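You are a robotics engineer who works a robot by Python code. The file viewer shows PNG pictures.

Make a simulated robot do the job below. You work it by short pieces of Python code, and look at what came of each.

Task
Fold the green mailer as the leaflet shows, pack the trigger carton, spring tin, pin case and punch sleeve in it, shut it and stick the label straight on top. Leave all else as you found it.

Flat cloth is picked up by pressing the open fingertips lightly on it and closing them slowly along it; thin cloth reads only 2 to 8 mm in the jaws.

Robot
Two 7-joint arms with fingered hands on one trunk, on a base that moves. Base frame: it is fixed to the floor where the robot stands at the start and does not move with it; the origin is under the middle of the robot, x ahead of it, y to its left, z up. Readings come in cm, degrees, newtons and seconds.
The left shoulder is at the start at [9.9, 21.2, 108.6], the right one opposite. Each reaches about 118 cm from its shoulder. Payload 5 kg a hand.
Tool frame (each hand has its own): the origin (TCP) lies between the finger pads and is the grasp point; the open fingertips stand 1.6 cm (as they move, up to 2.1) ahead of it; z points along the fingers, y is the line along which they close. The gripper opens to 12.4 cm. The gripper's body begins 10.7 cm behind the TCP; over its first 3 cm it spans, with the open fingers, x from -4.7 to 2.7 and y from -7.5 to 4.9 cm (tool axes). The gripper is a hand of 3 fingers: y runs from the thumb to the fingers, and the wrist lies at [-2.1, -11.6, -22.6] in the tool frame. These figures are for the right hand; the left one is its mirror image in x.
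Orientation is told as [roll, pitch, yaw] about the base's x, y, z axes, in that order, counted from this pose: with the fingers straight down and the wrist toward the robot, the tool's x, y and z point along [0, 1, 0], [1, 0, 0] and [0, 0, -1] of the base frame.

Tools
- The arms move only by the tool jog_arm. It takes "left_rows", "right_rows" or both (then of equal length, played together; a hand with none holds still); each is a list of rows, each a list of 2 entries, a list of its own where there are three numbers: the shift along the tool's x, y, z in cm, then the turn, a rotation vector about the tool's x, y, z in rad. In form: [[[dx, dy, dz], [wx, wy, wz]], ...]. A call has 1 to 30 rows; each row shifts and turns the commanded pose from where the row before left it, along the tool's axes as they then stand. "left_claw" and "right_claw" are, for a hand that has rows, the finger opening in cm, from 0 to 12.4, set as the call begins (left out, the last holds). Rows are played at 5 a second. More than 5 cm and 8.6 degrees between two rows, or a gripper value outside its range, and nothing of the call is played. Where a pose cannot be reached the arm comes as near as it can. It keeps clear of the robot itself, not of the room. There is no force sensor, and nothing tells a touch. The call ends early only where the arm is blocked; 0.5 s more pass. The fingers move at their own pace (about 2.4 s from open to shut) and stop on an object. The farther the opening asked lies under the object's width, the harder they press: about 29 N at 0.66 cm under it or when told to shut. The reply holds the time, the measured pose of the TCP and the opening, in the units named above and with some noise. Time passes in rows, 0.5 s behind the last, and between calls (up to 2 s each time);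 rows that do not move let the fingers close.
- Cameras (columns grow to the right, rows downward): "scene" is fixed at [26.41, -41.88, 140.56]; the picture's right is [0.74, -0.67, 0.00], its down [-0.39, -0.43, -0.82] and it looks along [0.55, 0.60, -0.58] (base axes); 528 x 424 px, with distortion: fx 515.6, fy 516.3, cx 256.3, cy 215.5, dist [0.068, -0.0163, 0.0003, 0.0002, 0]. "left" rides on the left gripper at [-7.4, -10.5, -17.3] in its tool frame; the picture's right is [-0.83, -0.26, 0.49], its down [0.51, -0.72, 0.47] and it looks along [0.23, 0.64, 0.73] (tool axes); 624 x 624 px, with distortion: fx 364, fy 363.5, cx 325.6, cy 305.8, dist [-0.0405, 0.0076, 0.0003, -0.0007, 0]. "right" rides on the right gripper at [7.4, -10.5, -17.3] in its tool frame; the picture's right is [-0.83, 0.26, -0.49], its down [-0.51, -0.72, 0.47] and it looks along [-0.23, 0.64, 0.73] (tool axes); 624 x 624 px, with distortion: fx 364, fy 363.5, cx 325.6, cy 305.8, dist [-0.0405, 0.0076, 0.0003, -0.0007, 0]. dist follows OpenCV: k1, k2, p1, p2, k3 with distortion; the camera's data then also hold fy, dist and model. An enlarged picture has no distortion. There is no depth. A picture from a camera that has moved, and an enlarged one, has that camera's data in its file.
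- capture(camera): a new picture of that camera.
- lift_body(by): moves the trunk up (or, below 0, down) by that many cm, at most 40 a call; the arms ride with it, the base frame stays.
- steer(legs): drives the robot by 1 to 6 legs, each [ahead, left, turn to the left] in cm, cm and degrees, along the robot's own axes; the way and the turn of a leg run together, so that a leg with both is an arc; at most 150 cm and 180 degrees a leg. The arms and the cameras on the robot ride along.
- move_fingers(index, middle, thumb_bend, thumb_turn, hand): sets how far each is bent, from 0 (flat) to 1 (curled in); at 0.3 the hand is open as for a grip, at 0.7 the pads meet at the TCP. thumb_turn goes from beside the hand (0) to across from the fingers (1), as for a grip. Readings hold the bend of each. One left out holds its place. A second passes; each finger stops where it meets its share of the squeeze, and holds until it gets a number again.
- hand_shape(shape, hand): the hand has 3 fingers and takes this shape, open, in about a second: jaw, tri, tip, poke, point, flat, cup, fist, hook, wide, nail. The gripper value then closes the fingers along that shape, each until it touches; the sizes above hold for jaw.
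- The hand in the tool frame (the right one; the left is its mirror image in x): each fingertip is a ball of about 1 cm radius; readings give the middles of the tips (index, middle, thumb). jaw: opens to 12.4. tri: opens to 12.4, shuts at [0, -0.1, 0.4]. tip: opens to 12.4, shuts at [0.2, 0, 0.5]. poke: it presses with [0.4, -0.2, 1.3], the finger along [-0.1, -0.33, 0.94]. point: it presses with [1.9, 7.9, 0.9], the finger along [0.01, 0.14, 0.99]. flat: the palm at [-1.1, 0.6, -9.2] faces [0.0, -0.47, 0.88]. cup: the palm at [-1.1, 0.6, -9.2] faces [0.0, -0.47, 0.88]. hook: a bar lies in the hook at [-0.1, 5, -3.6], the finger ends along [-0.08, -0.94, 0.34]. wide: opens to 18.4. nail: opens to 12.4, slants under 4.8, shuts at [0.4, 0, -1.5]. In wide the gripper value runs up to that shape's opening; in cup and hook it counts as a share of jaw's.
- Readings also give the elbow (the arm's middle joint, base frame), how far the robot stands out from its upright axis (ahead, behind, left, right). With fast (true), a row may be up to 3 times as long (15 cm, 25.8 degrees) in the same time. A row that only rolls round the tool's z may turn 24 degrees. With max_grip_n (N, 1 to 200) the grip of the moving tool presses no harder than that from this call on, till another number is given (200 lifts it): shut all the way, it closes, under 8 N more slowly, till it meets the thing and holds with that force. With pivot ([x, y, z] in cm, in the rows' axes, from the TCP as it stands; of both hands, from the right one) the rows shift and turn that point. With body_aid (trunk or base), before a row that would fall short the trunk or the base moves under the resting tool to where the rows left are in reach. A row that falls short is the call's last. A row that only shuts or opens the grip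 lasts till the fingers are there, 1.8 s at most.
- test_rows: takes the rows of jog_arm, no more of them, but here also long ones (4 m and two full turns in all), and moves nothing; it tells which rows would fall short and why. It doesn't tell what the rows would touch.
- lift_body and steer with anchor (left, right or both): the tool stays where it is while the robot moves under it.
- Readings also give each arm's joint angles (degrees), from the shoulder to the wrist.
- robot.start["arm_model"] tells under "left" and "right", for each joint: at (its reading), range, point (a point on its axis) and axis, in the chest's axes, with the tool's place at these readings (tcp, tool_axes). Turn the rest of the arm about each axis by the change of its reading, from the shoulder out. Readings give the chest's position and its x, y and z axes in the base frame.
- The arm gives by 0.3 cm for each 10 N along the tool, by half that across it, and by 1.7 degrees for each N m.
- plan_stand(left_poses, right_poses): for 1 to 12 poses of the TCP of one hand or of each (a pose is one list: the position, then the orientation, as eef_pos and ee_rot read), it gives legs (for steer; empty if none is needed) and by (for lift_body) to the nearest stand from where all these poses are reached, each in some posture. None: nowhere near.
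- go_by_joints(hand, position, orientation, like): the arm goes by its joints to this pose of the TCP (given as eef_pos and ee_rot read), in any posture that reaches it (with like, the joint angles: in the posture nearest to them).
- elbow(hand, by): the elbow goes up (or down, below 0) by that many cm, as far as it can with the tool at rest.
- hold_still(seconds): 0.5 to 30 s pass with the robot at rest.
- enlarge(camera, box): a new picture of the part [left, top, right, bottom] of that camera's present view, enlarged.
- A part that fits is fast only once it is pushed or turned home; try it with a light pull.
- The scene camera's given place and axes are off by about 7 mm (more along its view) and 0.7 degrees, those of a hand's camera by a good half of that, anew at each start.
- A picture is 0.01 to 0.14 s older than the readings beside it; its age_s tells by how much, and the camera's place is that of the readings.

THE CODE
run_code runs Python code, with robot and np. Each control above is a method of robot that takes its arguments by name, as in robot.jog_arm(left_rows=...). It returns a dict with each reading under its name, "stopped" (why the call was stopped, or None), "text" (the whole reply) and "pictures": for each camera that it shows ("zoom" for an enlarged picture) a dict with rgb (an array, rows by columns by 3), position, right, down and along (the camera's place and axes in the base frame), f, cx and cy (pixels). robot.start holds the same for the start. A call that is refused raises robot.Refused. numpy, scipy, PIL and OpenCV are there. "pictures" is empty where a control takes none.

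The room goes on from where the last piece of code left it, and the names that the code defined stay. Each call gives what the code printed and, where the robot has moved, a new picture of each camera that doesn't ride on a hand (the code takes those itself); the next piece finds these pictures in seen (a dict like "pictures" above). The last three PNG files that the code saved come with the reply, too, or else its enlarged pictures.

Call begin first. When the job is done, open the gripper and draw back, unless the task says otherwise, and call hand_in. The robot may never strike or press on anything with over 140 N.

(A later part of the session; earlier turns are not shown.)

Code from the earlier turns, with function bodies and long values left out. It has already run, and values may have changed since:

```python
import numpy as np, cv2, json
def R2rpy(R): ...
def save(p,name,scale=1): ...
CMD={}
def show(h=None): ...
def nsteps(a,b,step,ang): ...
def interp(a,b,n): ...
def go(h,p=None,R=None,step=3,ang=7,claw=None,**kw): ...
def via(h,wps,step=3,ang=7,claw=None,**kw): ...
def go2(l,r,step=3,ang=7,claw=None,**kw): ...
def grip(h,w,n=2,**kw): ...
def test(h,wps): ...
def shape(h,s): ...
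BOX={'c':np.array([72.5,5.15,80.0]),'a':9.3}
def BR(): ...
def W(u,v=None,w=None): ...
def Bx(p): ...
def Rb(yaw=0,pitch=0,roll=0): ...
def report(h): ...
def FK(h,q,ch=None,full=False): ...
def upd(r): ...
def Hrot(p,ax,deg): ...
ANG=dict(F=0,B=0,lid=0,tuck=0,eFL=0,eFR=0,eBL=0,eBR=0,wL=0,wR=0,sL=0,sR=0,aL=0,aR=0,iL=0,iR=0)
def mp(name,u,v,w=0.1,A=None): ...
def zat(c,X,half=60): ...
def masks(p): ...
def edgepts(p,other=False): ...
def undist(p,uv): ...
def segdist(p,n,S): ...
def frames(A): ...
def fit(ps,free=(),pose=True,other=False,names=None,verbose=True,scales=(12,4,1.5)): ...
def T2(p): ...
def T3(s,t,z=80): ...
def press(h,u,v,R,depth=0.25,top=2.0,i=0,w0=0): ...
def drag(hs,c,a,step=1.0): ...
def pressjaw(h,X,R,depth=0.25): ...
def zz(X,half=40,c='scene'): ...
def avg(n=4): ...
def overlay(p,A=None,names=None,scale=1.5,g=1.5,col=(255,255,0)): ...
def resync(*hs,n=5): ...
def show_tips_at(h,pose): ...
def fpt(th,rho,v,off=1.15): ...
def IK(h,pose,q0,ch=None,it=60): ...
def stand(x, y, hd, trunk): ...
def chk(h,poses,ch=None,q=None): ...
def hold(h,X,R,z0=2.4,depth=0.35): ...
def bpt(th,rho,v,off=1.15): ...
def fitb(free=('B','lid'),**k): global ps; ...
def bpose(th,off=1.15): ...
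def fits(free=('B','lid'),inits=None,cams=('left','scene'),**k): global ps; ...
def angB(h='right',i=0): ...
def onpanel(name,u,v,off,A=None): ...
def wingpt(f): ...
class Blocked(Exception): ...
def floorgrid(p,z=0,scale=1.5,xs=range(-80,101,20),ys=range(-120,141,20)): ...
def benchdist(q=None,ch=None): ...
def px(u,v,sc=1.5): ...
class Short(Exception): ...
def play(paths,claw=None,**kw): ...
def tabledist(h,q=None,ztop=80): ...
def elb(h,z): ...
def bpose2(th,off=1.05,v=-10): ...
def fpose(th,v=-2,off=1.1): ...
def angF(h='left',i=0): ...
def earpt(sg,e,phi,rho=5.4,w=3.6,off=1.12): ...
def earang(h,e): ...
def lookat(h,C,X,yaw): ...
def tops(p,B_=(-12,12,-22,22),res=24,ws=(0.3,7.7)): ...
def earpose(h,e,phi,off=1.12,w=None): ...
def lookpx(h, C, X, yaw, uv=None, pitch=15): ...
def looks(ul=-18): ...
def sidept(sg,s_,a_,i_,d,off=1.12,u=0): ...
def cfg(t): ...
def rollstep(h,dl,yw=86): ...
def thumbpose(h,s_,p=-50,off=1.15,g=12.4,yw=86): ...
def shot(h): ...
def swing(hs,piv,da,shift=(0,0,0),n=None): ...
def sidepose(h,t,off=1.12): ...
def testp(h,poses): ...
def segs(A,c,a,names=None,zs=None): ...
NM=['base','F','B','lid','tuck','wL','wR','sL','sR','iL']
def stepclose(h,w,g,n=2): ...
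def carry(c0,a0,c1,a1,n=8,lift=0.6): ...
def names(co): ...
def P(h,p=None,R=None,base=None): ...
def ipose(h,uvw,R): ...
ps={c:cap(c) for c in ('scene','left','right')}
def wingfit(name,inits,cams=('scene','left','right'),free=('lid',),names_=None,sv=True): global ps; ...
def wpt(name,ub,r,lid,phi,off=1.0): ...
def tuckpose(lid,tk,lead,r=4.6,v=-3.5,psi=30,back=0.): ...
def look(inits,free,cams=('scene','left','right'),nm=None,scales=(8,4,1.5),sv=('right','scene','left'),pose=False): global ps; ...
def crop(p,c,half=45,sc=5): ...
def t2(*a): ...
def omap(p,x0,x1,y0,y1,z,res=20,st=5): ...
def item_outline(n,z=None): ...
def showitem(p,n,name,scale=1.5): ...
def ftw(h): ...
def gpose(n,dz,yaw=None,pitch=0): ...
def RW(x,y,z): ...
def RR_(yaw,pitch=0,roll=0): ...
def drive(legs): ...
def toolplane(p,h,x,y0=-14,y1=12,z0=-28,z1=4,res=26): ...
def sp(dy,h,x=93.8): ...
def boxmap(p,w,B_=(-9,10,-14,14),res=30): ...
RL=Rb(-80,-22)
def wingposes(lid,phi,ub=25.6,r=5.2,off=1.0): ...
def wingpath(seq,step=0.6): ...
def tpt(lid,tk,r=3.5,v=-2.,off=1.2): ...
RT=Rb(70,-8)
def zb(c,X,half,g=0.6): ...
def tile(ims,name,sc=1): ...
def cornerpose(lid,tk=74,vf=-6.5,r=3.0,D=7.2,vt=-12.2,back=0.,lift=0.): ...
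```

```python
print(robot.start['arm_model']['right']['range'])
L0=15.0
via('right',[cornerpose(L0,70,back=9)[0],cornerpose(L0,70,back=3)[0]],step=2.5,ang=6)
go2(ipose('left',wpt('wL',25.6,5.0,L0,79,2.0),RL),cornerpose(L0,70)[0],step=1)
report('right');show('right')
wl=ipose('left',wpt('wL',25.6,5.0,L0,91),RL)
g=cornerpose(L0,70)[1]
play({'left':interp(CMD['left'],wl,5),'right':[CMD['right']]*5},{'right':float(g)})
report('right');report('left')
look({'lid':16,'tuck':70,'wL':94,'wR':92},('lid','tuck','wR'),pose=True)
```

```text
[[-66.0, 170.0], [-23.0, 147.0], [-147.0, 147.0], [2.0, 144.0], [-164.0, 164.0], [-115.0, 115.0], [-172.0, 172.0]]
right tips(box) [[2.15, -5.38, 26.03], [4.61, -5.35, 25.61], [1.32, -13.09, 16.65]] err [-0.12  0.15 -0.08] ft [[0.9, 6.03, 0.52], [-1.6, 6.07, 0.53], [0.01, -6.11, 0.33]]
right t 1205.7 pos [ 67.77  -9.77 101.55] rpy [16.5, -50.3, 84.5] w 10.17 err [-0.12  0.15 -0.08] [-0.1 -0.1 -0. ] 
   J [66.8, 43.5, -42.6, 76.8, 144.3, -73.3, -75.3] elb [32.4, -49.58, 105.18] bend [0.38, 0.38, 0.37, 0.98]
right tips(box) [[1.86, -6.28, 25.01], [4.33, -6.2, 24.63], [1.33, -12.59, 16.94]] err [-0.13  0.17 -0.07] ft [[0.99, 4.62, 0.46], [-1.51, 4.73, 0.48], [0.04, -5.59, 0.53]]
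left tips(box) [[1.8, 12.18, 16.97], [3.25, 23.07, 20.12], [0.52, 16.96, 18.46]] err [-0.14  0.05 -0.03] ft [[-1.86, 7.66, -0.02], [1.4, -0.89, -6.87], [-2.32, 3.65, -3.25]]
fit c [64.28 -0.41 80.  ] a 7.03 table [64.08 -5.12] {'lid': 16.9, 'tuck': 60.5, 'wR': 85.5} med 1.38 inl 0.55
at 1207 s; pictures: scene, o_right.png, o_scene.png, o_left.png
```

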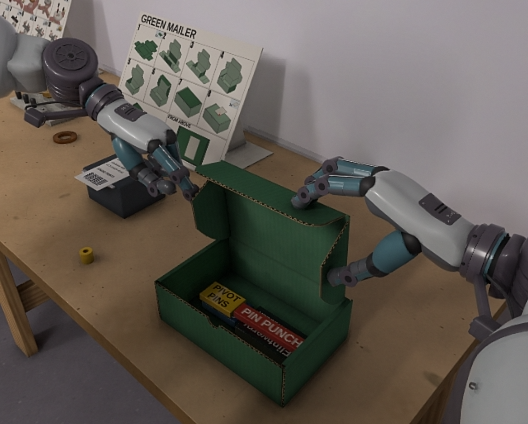

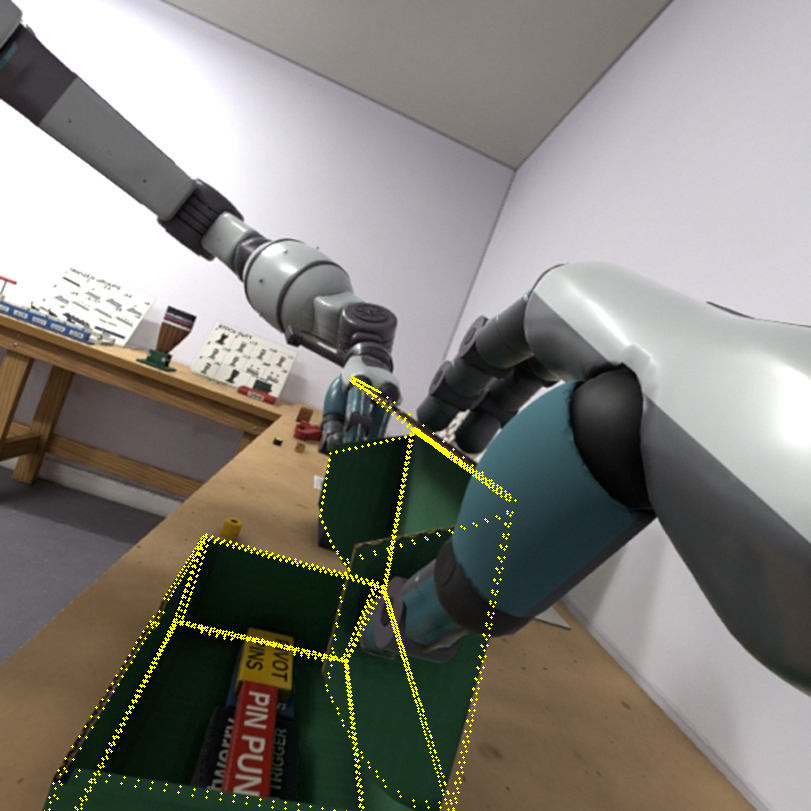

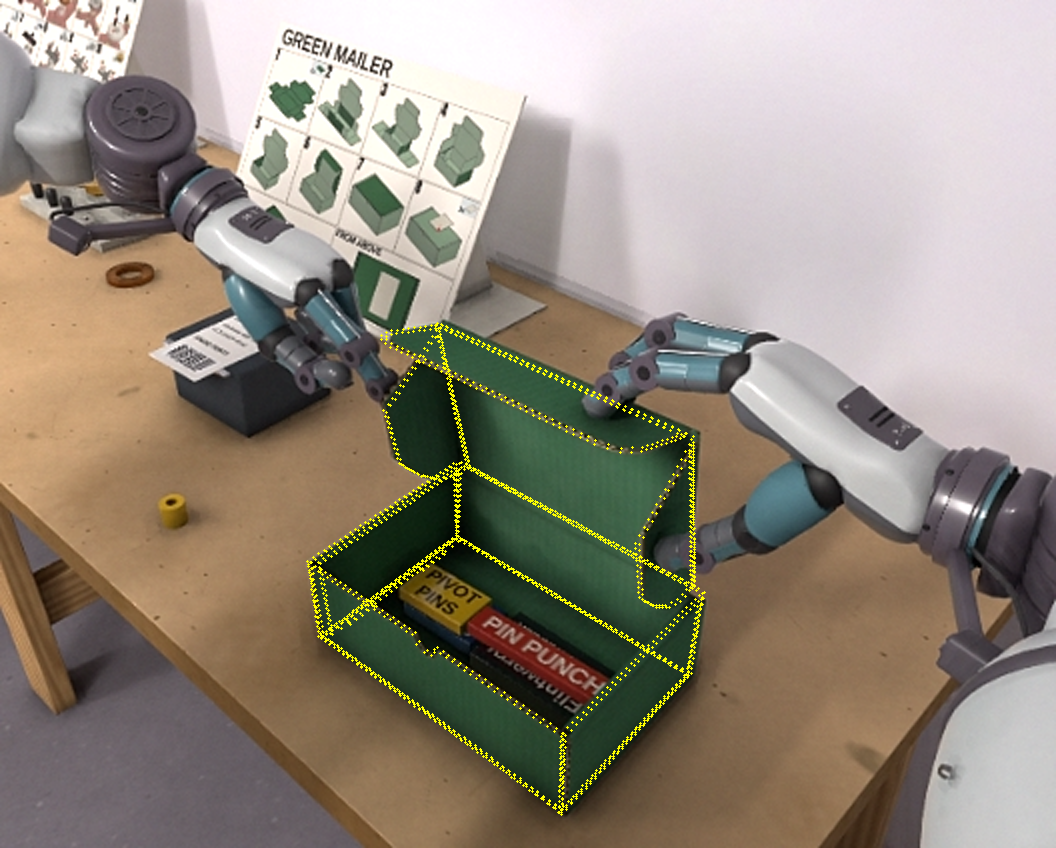

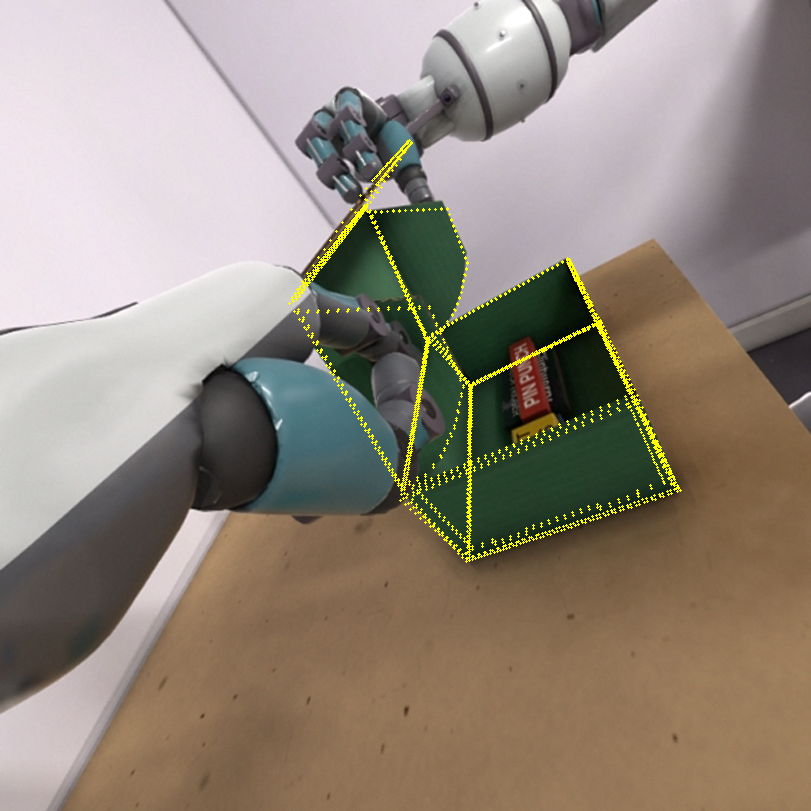

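```python
def both(seq,dv=0.7,step=0.5):
    L={'left':[],'right':[]}; prev={h:CMD[h] for h in L}
    for l_,tk in seq:
        pr_=cornerpose(l_,tk)[0]; pr_=(pr_[0]+BR()@np.array([0,dv,0]),pr_[1])
        w={'left':ipose('left',wpt('wL',25.6,4.8,l_,92),RL),'right':pr_}
        n=max(nsteps(prev[h],w[h],step,3) for h in L)
        for h in L: L[h]+=interp(prev[h],w[h],n); prev[h]=w[h]
    play(L)
both([(15,70)]); report('right')
both([(22,70),(30,70),(38,70)]); report('right'); report('left')
look({'lid':37,'tuck':68,'wL':94,'wR':93},('lid','tuck','wR'),pose=True,sv=('scene','left'))
tile([zb('scene',W(3.5,-11.5,8.5),44),zb('scene',W(3.5,11.3,8.5),44)],'b.png')
```

```text
right tips(box) [[1.95, -5.79, 24.8], [4.22, -5.67, 24.49], [1.5, -11.71, 17.45]] err [-0.13  0.22  0.14] ft [[0.81, 4.15, 0.51], [-1.48, 4.3, 0.53], [-0.05, -5.26, 0.42]]
right tips(box) [[-4.2, -6.16, 20.57], [-2.02, -5.95, 21.47], [-1.9, -11.56, 14.43]] err [-0.28  0.13  0.24] ft [[0.9, 3.59, 0.57], [-1.42, 4.04, 0.49], [-0.01, -4.85, 0.38]]
left tips(box) [[-1.05, 12.07, 13.77], [0.32, 22.98, 17.03], [-2.39, 16.86, 15.37]] err [-0.15  0.04  0.08] ft [[-1.82, 7.64, 0.09], [1.4, -0.89, -6.87], [-2.32, 3.65, -3.25]]
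fit c [64.19 -0.41 80.  ] a 7.42 table [63.98 -5.11] {'lid': 38.8, 'tuck': 73.3, 'wR': 101.7} med 1.63 inl 0.54
at 1211 s; pictures: scene, o_scene.png, o_left.png, b.png
```

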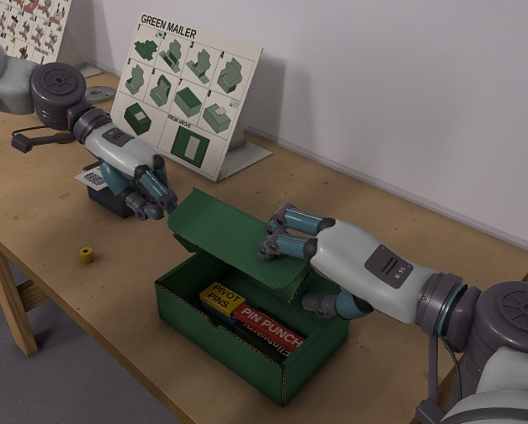

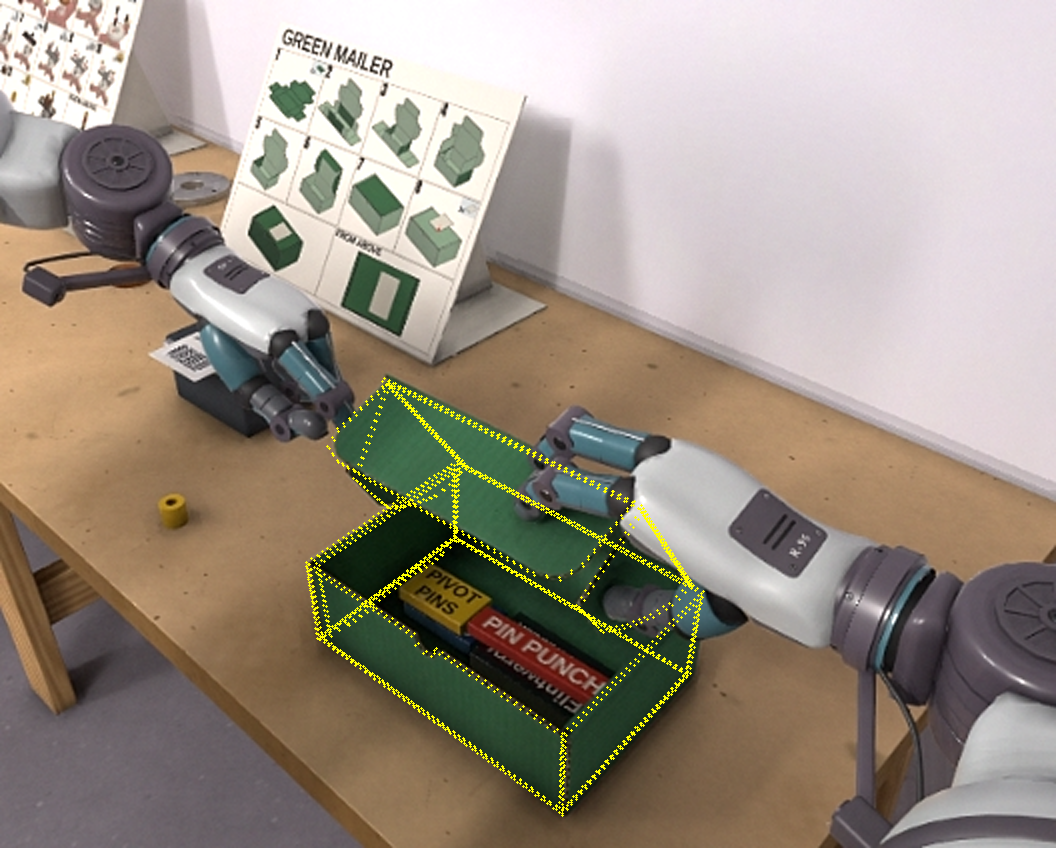

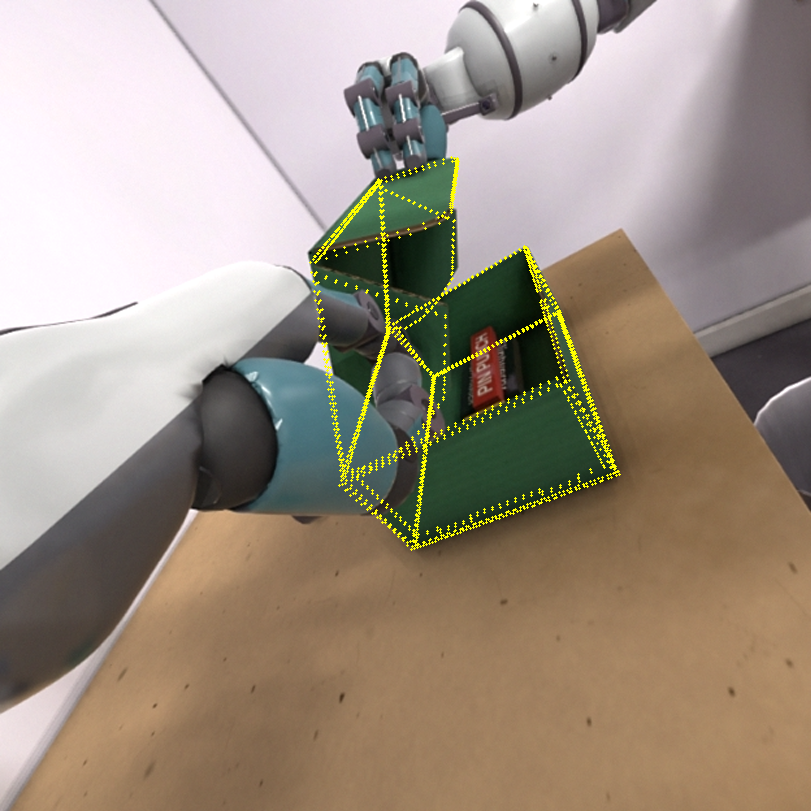

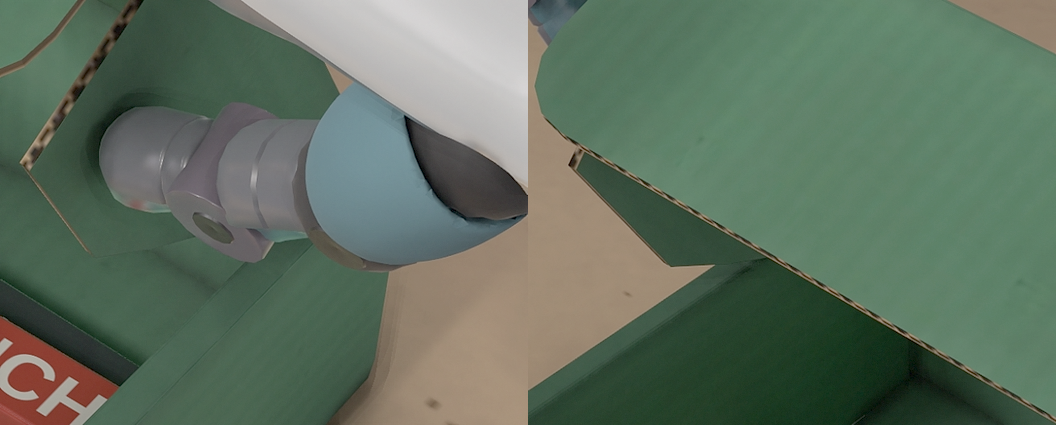

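```python
both([(46,70),(54,70)],dv=0.3); report('right'); report('left'); show('right')
look({'lid':54,'tuck':74,'wL':94,'wR':98},('lid','tuck','wR'),pose=True,sv=('scene',))
save(overlay(ps['scene'],ANG,NM,2),'a.png',1)
go('left',*ipose('left',(-2.5,17,12.5),RL),step=1)
grip('right',10.5,5)
p_,R_=CMD['right']; go('right',p_-R_[:,2]*9+[0,0,1.5],R_,step=1.5)
look({'lid':50,'tuck':68,'wL':88,'wR':88},('lid','tuck'),pose=True,sv=('left',))
save(overlay(ps['scene'],ANG,NM,2),'b.png',1)
```

```text
right tips(box) [[-7.01, -6.55, 16.43], [-5.09, -6.27, 17.79], [-3.09, -11.92, 11.16]] err [-0.16  0.17  0.  ] ft [[0.9, 3.59, 0.57], [-1.44, 3.97, 0.61], [-0.01, -4.85, 0.38]]
left tips(box) [[-2.15, 12.01, 10.88], [-0.71, 22.91, 14.14], [-3.46, 16.81, 12.48]] err [-0.01 -0.01  0.02] ft [[-1.82, 7.64, 0.09], [1.4, -0.89, -6.87], [-2.32, 3.65, -3.25]]
right t 1213.9 pos [ 60.38 -10.2   94.7 ] rpy [-41.2, -43.5, 128.7] w 6.48 err [-0.16  0.17  0.  ] [-0.  -0.   0.2] 
   J [47.9, 47.3, -31.5, 92.1, 140.1, -68.7, -115.1] elb [23.01, -53.46, 100.36] bend [0.53, 0.5, 0.47, 0.99]
fit c [64.54 -0.46 80.  ] a 9.23 table [64.33 -5.19] {'lid': 54.4, 'tuck': 74.7, 'wR': 127.8} med 1.38 inl 0.58
fit c [64.54 -0.59 80.  ] a 8.87 table [64.32 -5.32] {'lid': 39.9, 'tuck': 63.4} med 1.23 inl 0.60
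at 1220 s; pictures: scene, a.png, o_left.png, b.png
```

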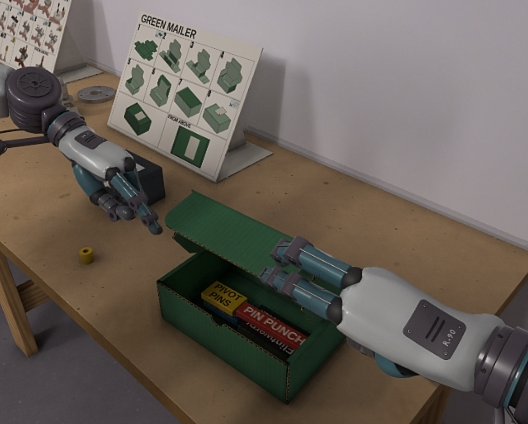

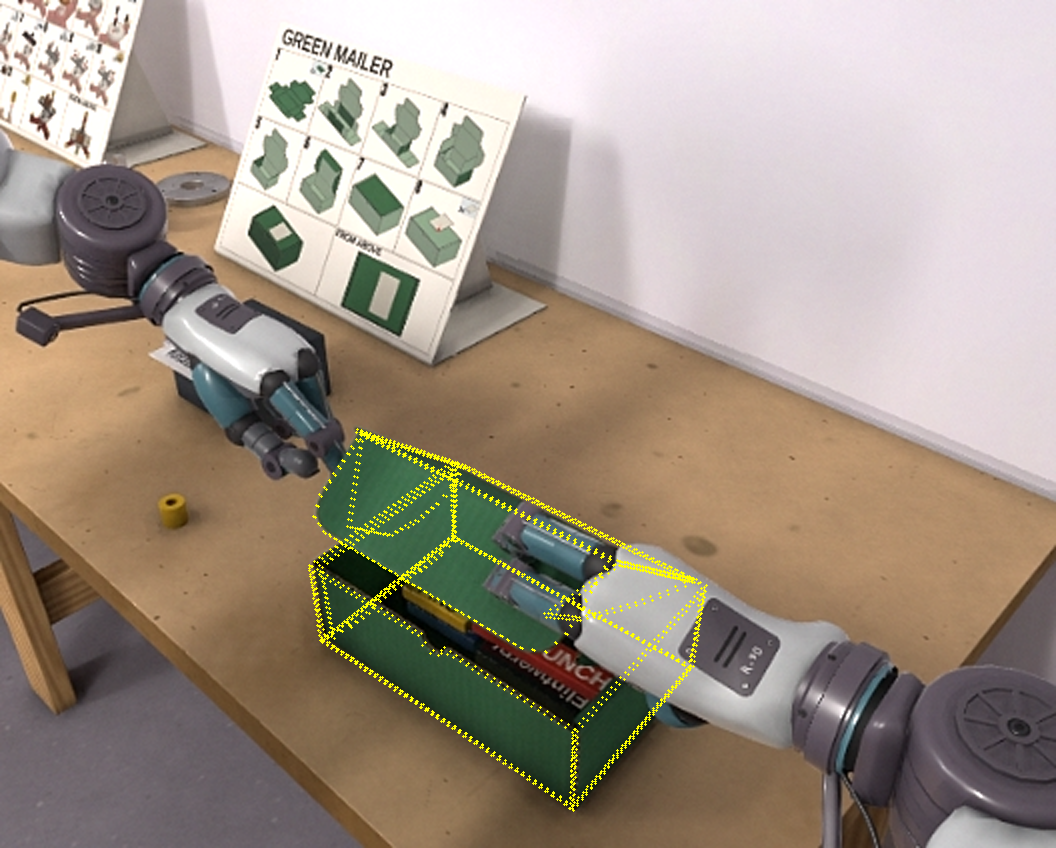

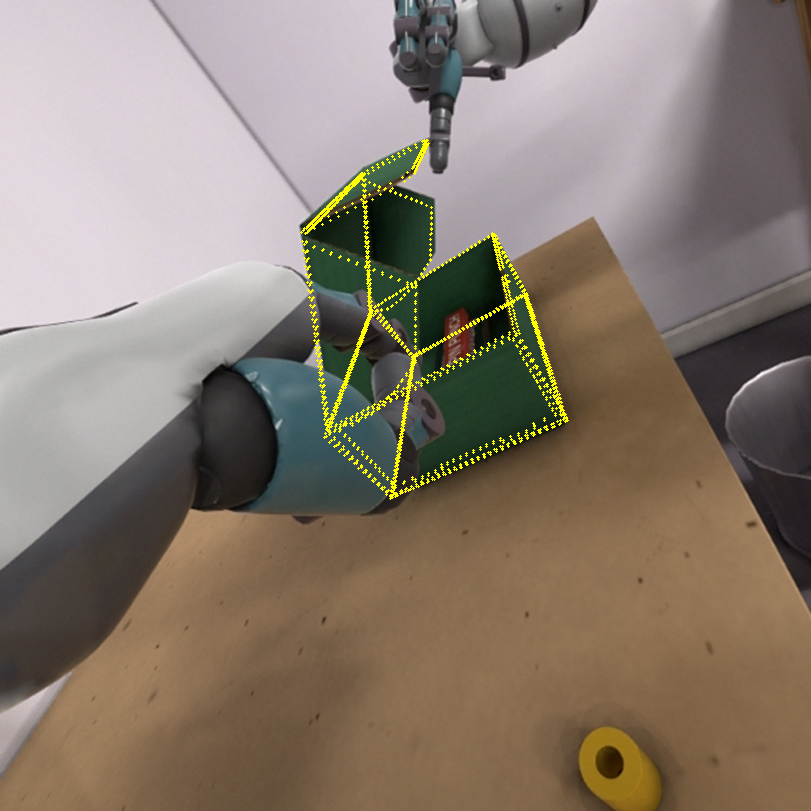

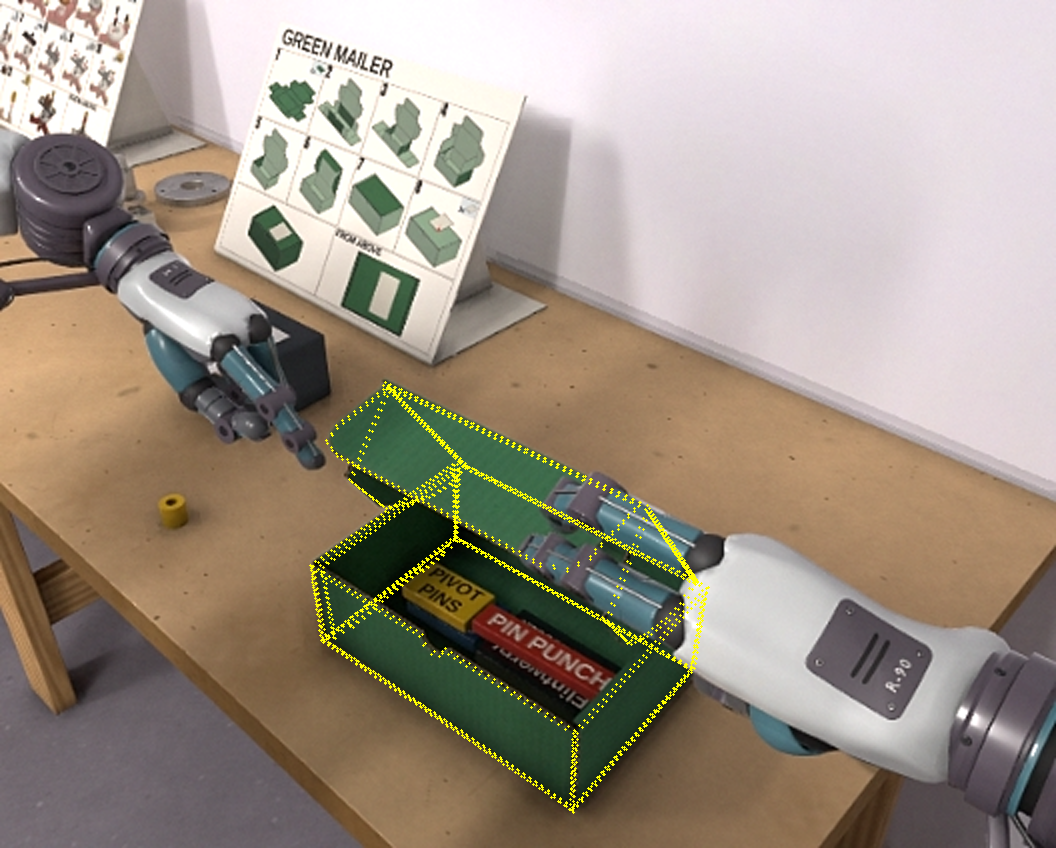

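```python
p_,R_=CMD['right']
go('right',p_+BR()@np.array([-5,-3,5]),Rb(70,-25),step=3)
shape('right','point')
RT=Rb(28,-18)
def tp2(l_,t_,r=4.3,off=1.2,v=-0.5): return ipose('right',tpt(l_,t_,r,v,off),RT)
go('right',*tp2(40,63,off=6),step=3)
show('right')
RB_=Rb(-98,-10)
bk=lambda gap,w=6.6,v=0.5: ipose('left',np.array(mp('B',7.75+w,v,-1.15-gap,ANG)),RB_)
print(np.array(mp('B',7.75+6.6,0,-1.15,ANG)))
wps=[ipose('left',(4,19,14),Rb(-85,-12)),ipose('left',(13,17,12),RB_),ipose('left',(13,0.5,10),RB_),bk(1.5)]
test('left',wps); via('left',wps,step=2.5); show('left')
look({},('lid','tuck','B'),pose=True)
```

```text
right t 1225.0 pos [ 54.7   -7.61 103.67] rpy [0.3, -18.0, 36.9] w 11.88 err [-0.07  0.19  0.03] [0.2 0.2 0.1] 
   J [62.8, 60.7, -46.2, 137.3, 41.2, -59.5, 39.5] elb [24.82, -59.88, 111.26] bend [0.29, 1.0, 0.99, 0.86]
[9.68 0.   6.6 ]
every row is in reach
left fingertips at the last pose, as now bent (base frame): [[75.4, 1.7, 86.4], [78.6, 11.4, 91.7], [75.0, 6.2, 89.0]]
left t 1229.0 pos [77.39  9.26 85.02] rpy [-0.1, -10.0, -88.9] w 11.91 err [ 0.11  0.03 -0.09] [-0.   0.1  0.2] 
   J [98.1, 23.3, -95.6, 54.9, 134.9, -58.6, -83.1] elb [40.01, 40.57, 118.07] bend [0.28, 1.0, 1.0, 0.86]
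fit c [64.88 -0.29 80.  ] a 8.06 table [64.69 -5.04] {'lid': 32.9, 'tuck': 65.5, 'B': 90.3} med 0.36 inl 0.78
at 1229 s; pictures: scene, o_right.png, o_scene.png, o_left.png
```

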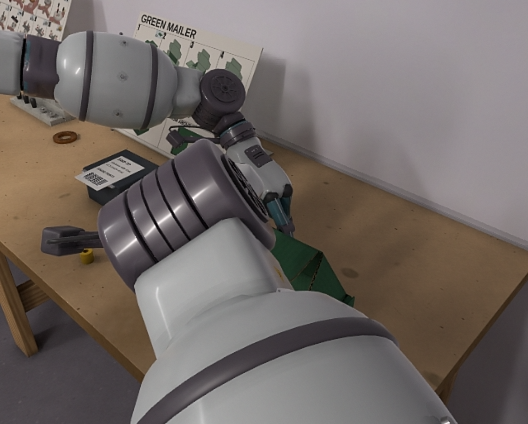

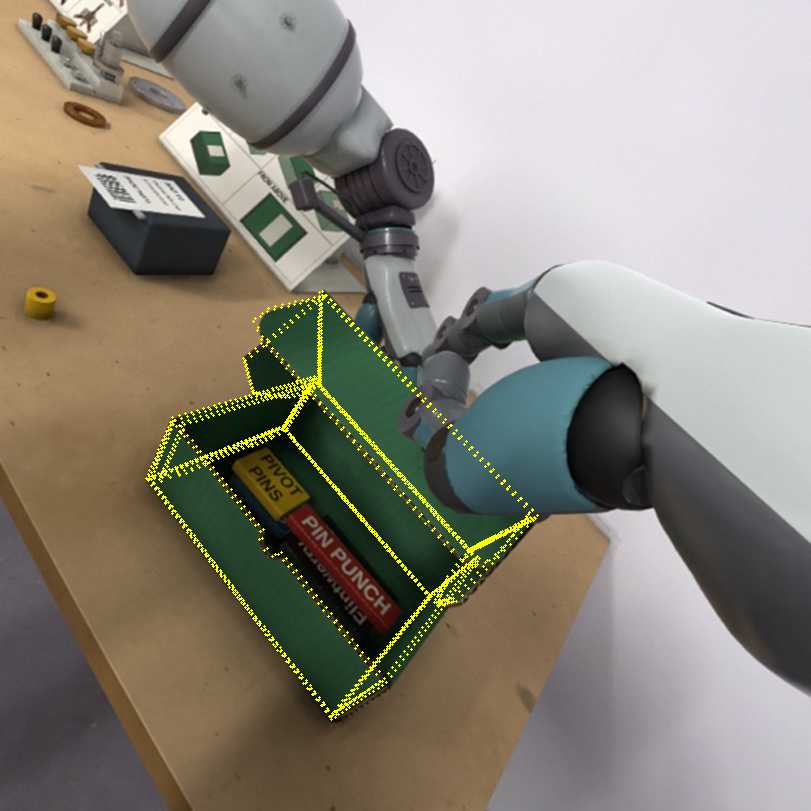

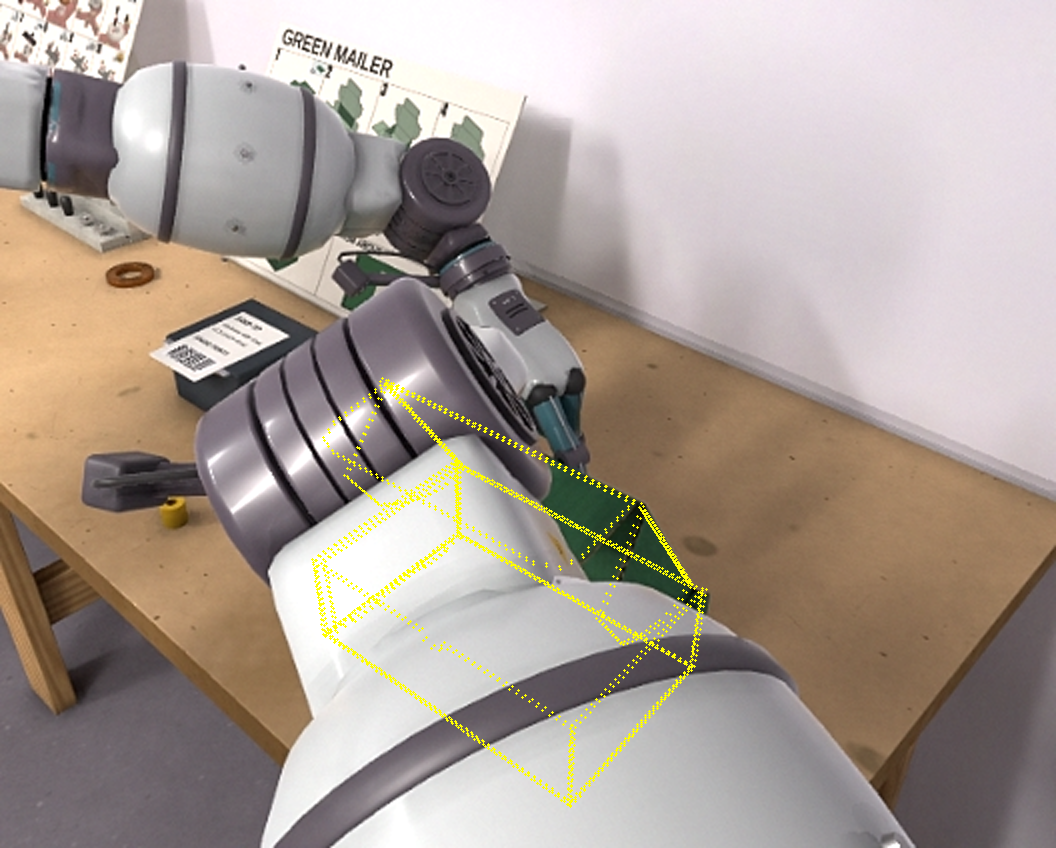

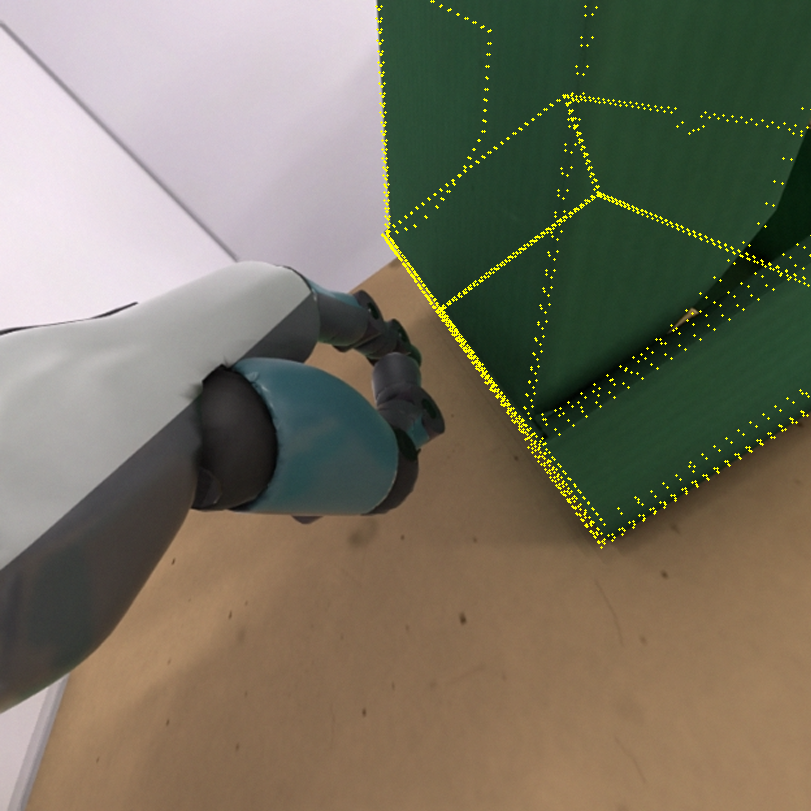

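```python
tile([zb('left',W(3,11.3,8.5),130),zb('right',W(2,-11.3,9),70)],'a.png')
tile([zb('right',W(2,11.3,9),55),zb('scene',W(3,-11.3,9),44)],'b.png')
fit(list(ps.values()),free=('wL','wR'),pose=False,other=True,names=['wL','wR'],scales=(6,3,1.5))
```

```text
fit c [64.88 -0.29 80.  ] a 8.06 table [64.69 -5.04] {'wL': 87.1, 'wR': 87.3} med 34.57 inl 0.26
at 1229 s; pictures: a.png, b.png
```

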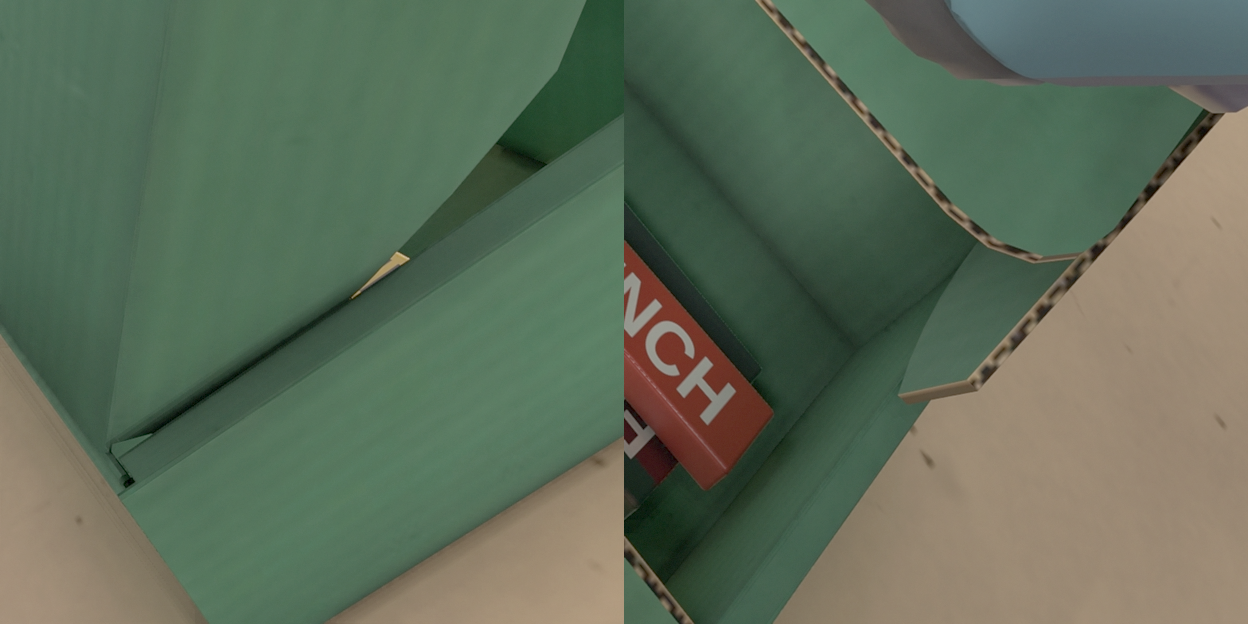

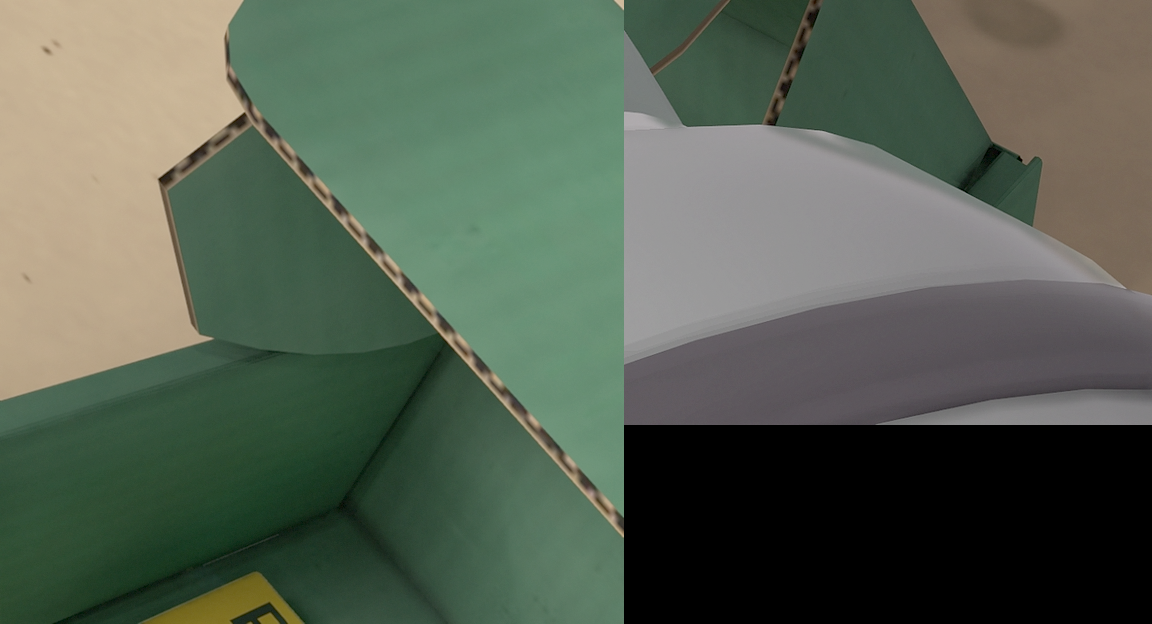

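```python
ANG['B']=90.; ANG['lid']=33.2; ANG['wL']=ANG['wR']=87.5
go('left',*bk(0.1),step=0.5); report('left')
go('right',*tp2(33.2,65.5,off=2.0),step=1.5)
via('right',[tp2(*a_) for a_ in ((33.2,65.5),(38,69),(42,73),(46,79),(49,86))],step=0.5)
report('right');report('left')
look({'lid':49,'tuck':85},('lid','tuck','B'),pose=True,cams=('left','right'),sv=('left','right'))
```

```text
left tips(box) [[9.08, 0.58, 6.86], [13.55, 9.75, 12.07], [9.23, 5.14, 9.3]] err [-0.09  0.07  0.05] ft [[-1.92, 7.7, -0.06], [1.4, -0.89, -6.87], [-2.32, 3.65, -3.25]]
right tips(box) [[-7.95, -0.19, 16.11], [-15.33, -8.06, 19.91], [-12.35, -2.17, 18.08]] err [-0.24  0.28  0.17] ft [[1.87, 7.71, -0.01], [-1.41, -0.84, -6.86], [2.28, 3.77, -3.39]]
left tips(box) [[9.06, 0.58, 6.88], [13.55, 9.74, 12.09], [9.23, 5.13, 9.32]] err [-0.1   0.06  0.07] ft [[-1.92, 7.7, -0.06], [1.4, -0.89, -6.87], [-2.32, 3.65, -3.25]]
fit c [64.57 -0.29 80.  ] a 8.15 table [64.37 -5.02] {'lid': 47.4, 'tuck': 33.3, 'B': 90.0} med 0.36 inl 0.80
at 1235 s; pictures: scene, o_left.png, o_right.png
```

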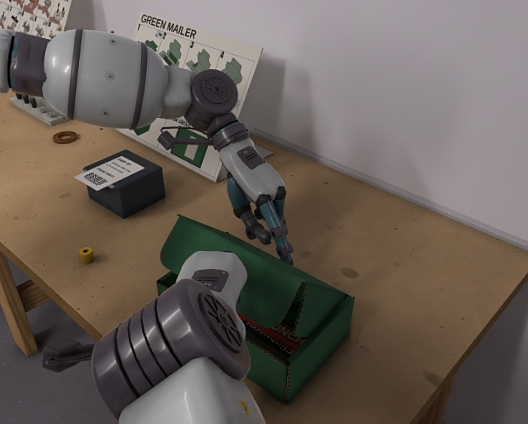

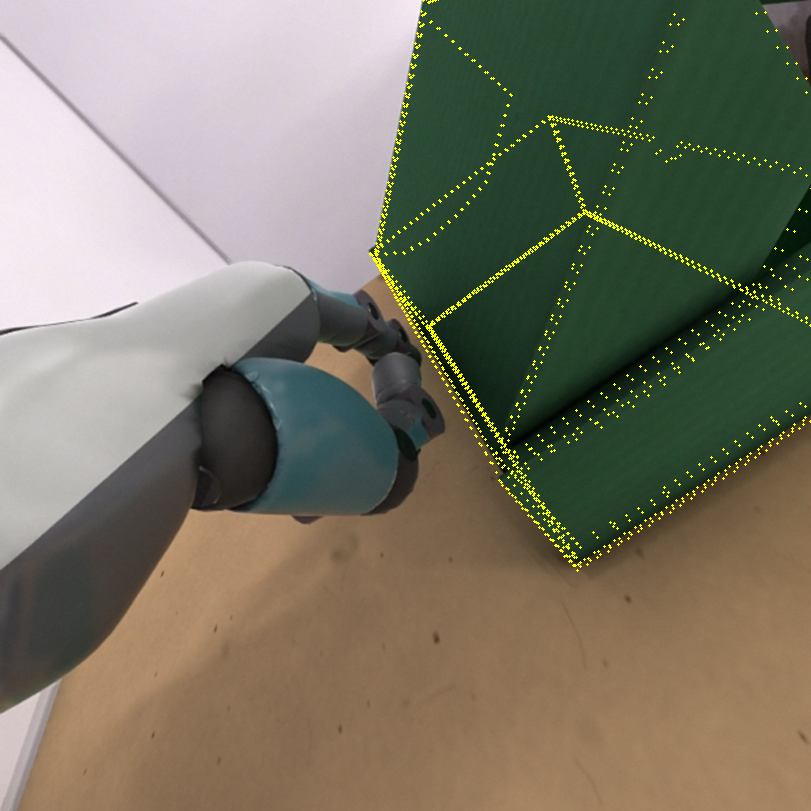

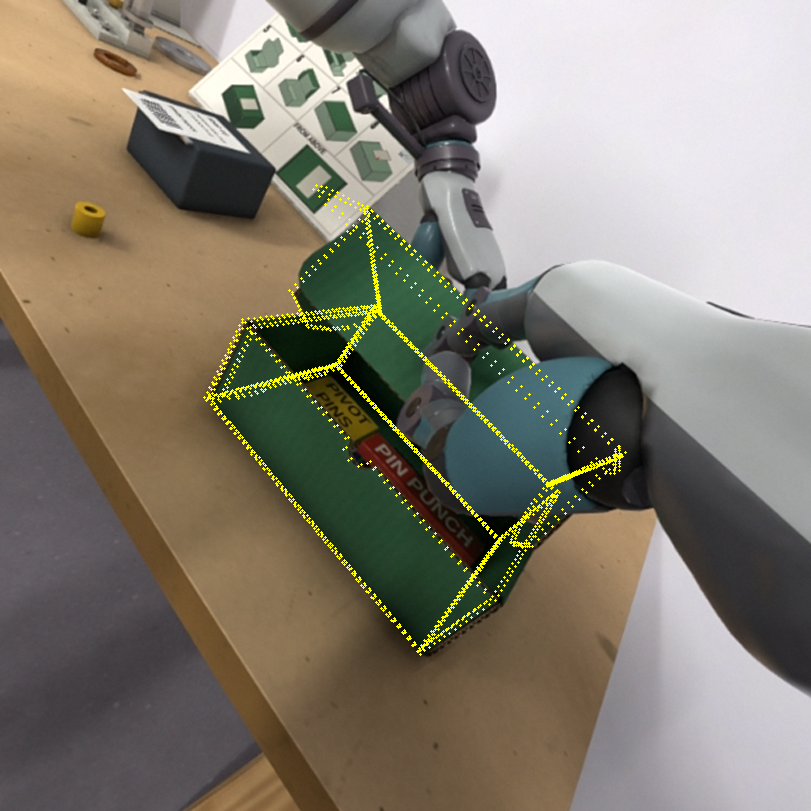

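```python
BOX['c']=np.array([64.75,-0.29,80.]); 
look({'lid':48,'tuck':84,'B':90},('lid','tuck'),pose=True,scales=(4,2,1.2),sv=('right',))
z=zat('scene',W(-3,-8,10),70); save(overlay(z,ANG,NM,1.5),'z.png',1)
z=zat('right',W(-5,7,11),70); save(overlay(z,ANG,NM,1.3),'z2.png',1)
```

```text
fit c [64.64 -0.33 80.  ] a 8.81 table [64.45 -5.06] {'lid': 47.6, 'tuck': 90.6} med 0.51 inl 0.75
at 1235 s; pictures: o_right.png, z.png, z2.png
```

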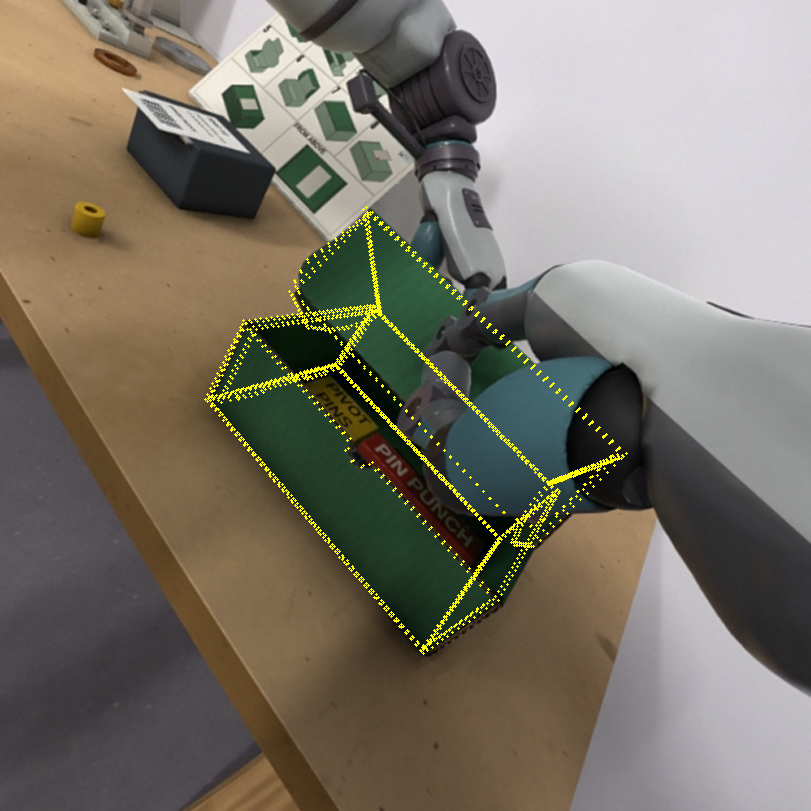

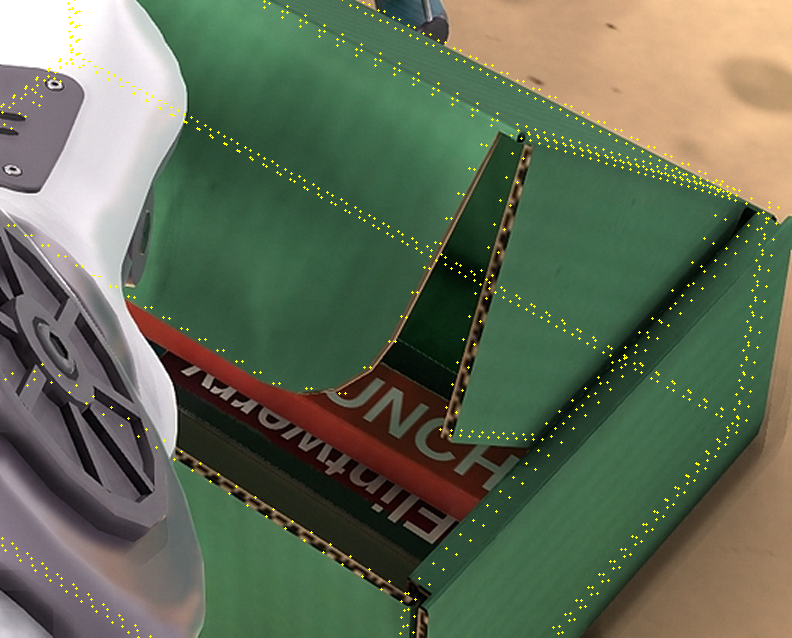

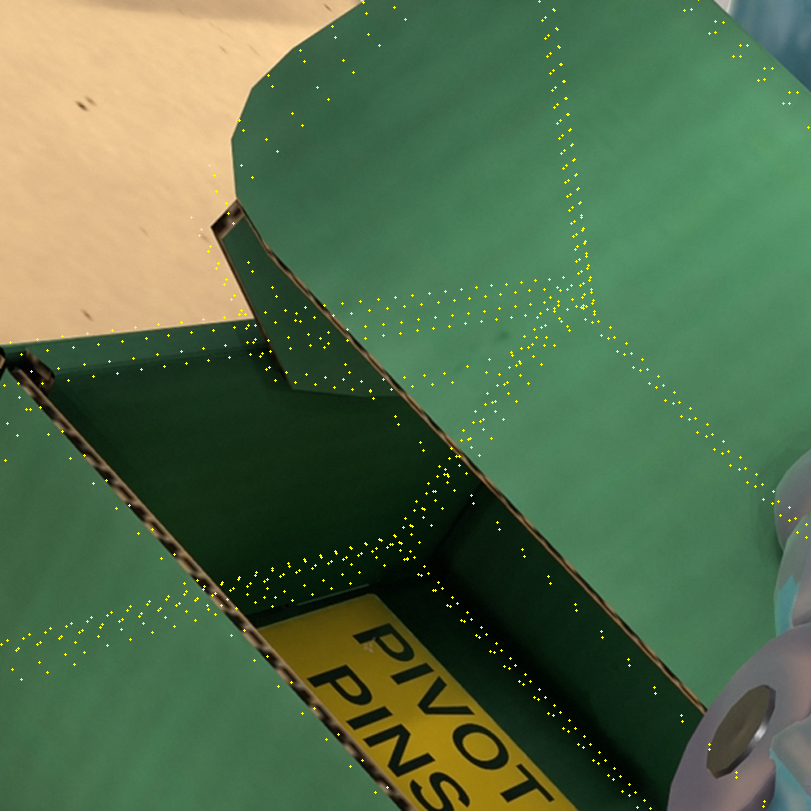

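```python
BOX['c']=np.array([64.75,-0.31,80.]); BOX['a']=8.4
via('right',[tp2(*a_) for a_ in ((51,94),(54,102),(57,108))],step=0.4)
report('right');report('left')
look({'lid':56,'tuck':106,'B':90},('lid','tuck'),pose=True,scales=(4,2,1.2),sv=('right',))
z=zat('scene',W(-4,-8,9),70); save(overlay(z,ANG,NM,1.5),'z.png',1)
z=zat('right',W(-6,6,9),70); save(overlay(z,ANG,NM,1.3),'z2.png',1)
print(np.array(mp('tuck',38.05,0,0.135,ANG)).round(2), np.array(mp('F',-15.6,0,0.27,ANG)).round(2))
```

```text
right tips(box) [[-7.54, -0.33, 12.65], [-15.01, -8.21, 16.35], [-11.99, -2.34, 14.52]] err [-0.14  0.09  0.02] ft [[1.9, 7.8, -0.08], [-1.41, -0.84, -6.86], [2.28, 3.77, -3.39]]
left tips(box) [[9.23, 0.5, 6.89], [13.76, 9.64, 12.1], [9.41, 5.05, 9.33]] err [-0.08  0.04  0.08] ft [[-1.92, 7.7, -0.06], [1.4, -0.89, -6.87], [-2.32, 3.65, -3.25]]
fit c [65.32 -0.25 80.  ] a 9.01 table [65.12 -5.03] {'lid': 55.6, 'tuck': 99.0} med 0.47 inl 0.77
[-7.93  0.   10.02] [-7.83  0.    8.  ]
at 1237 s; pictures: scene, o_right.png, z.png, z2.png
```

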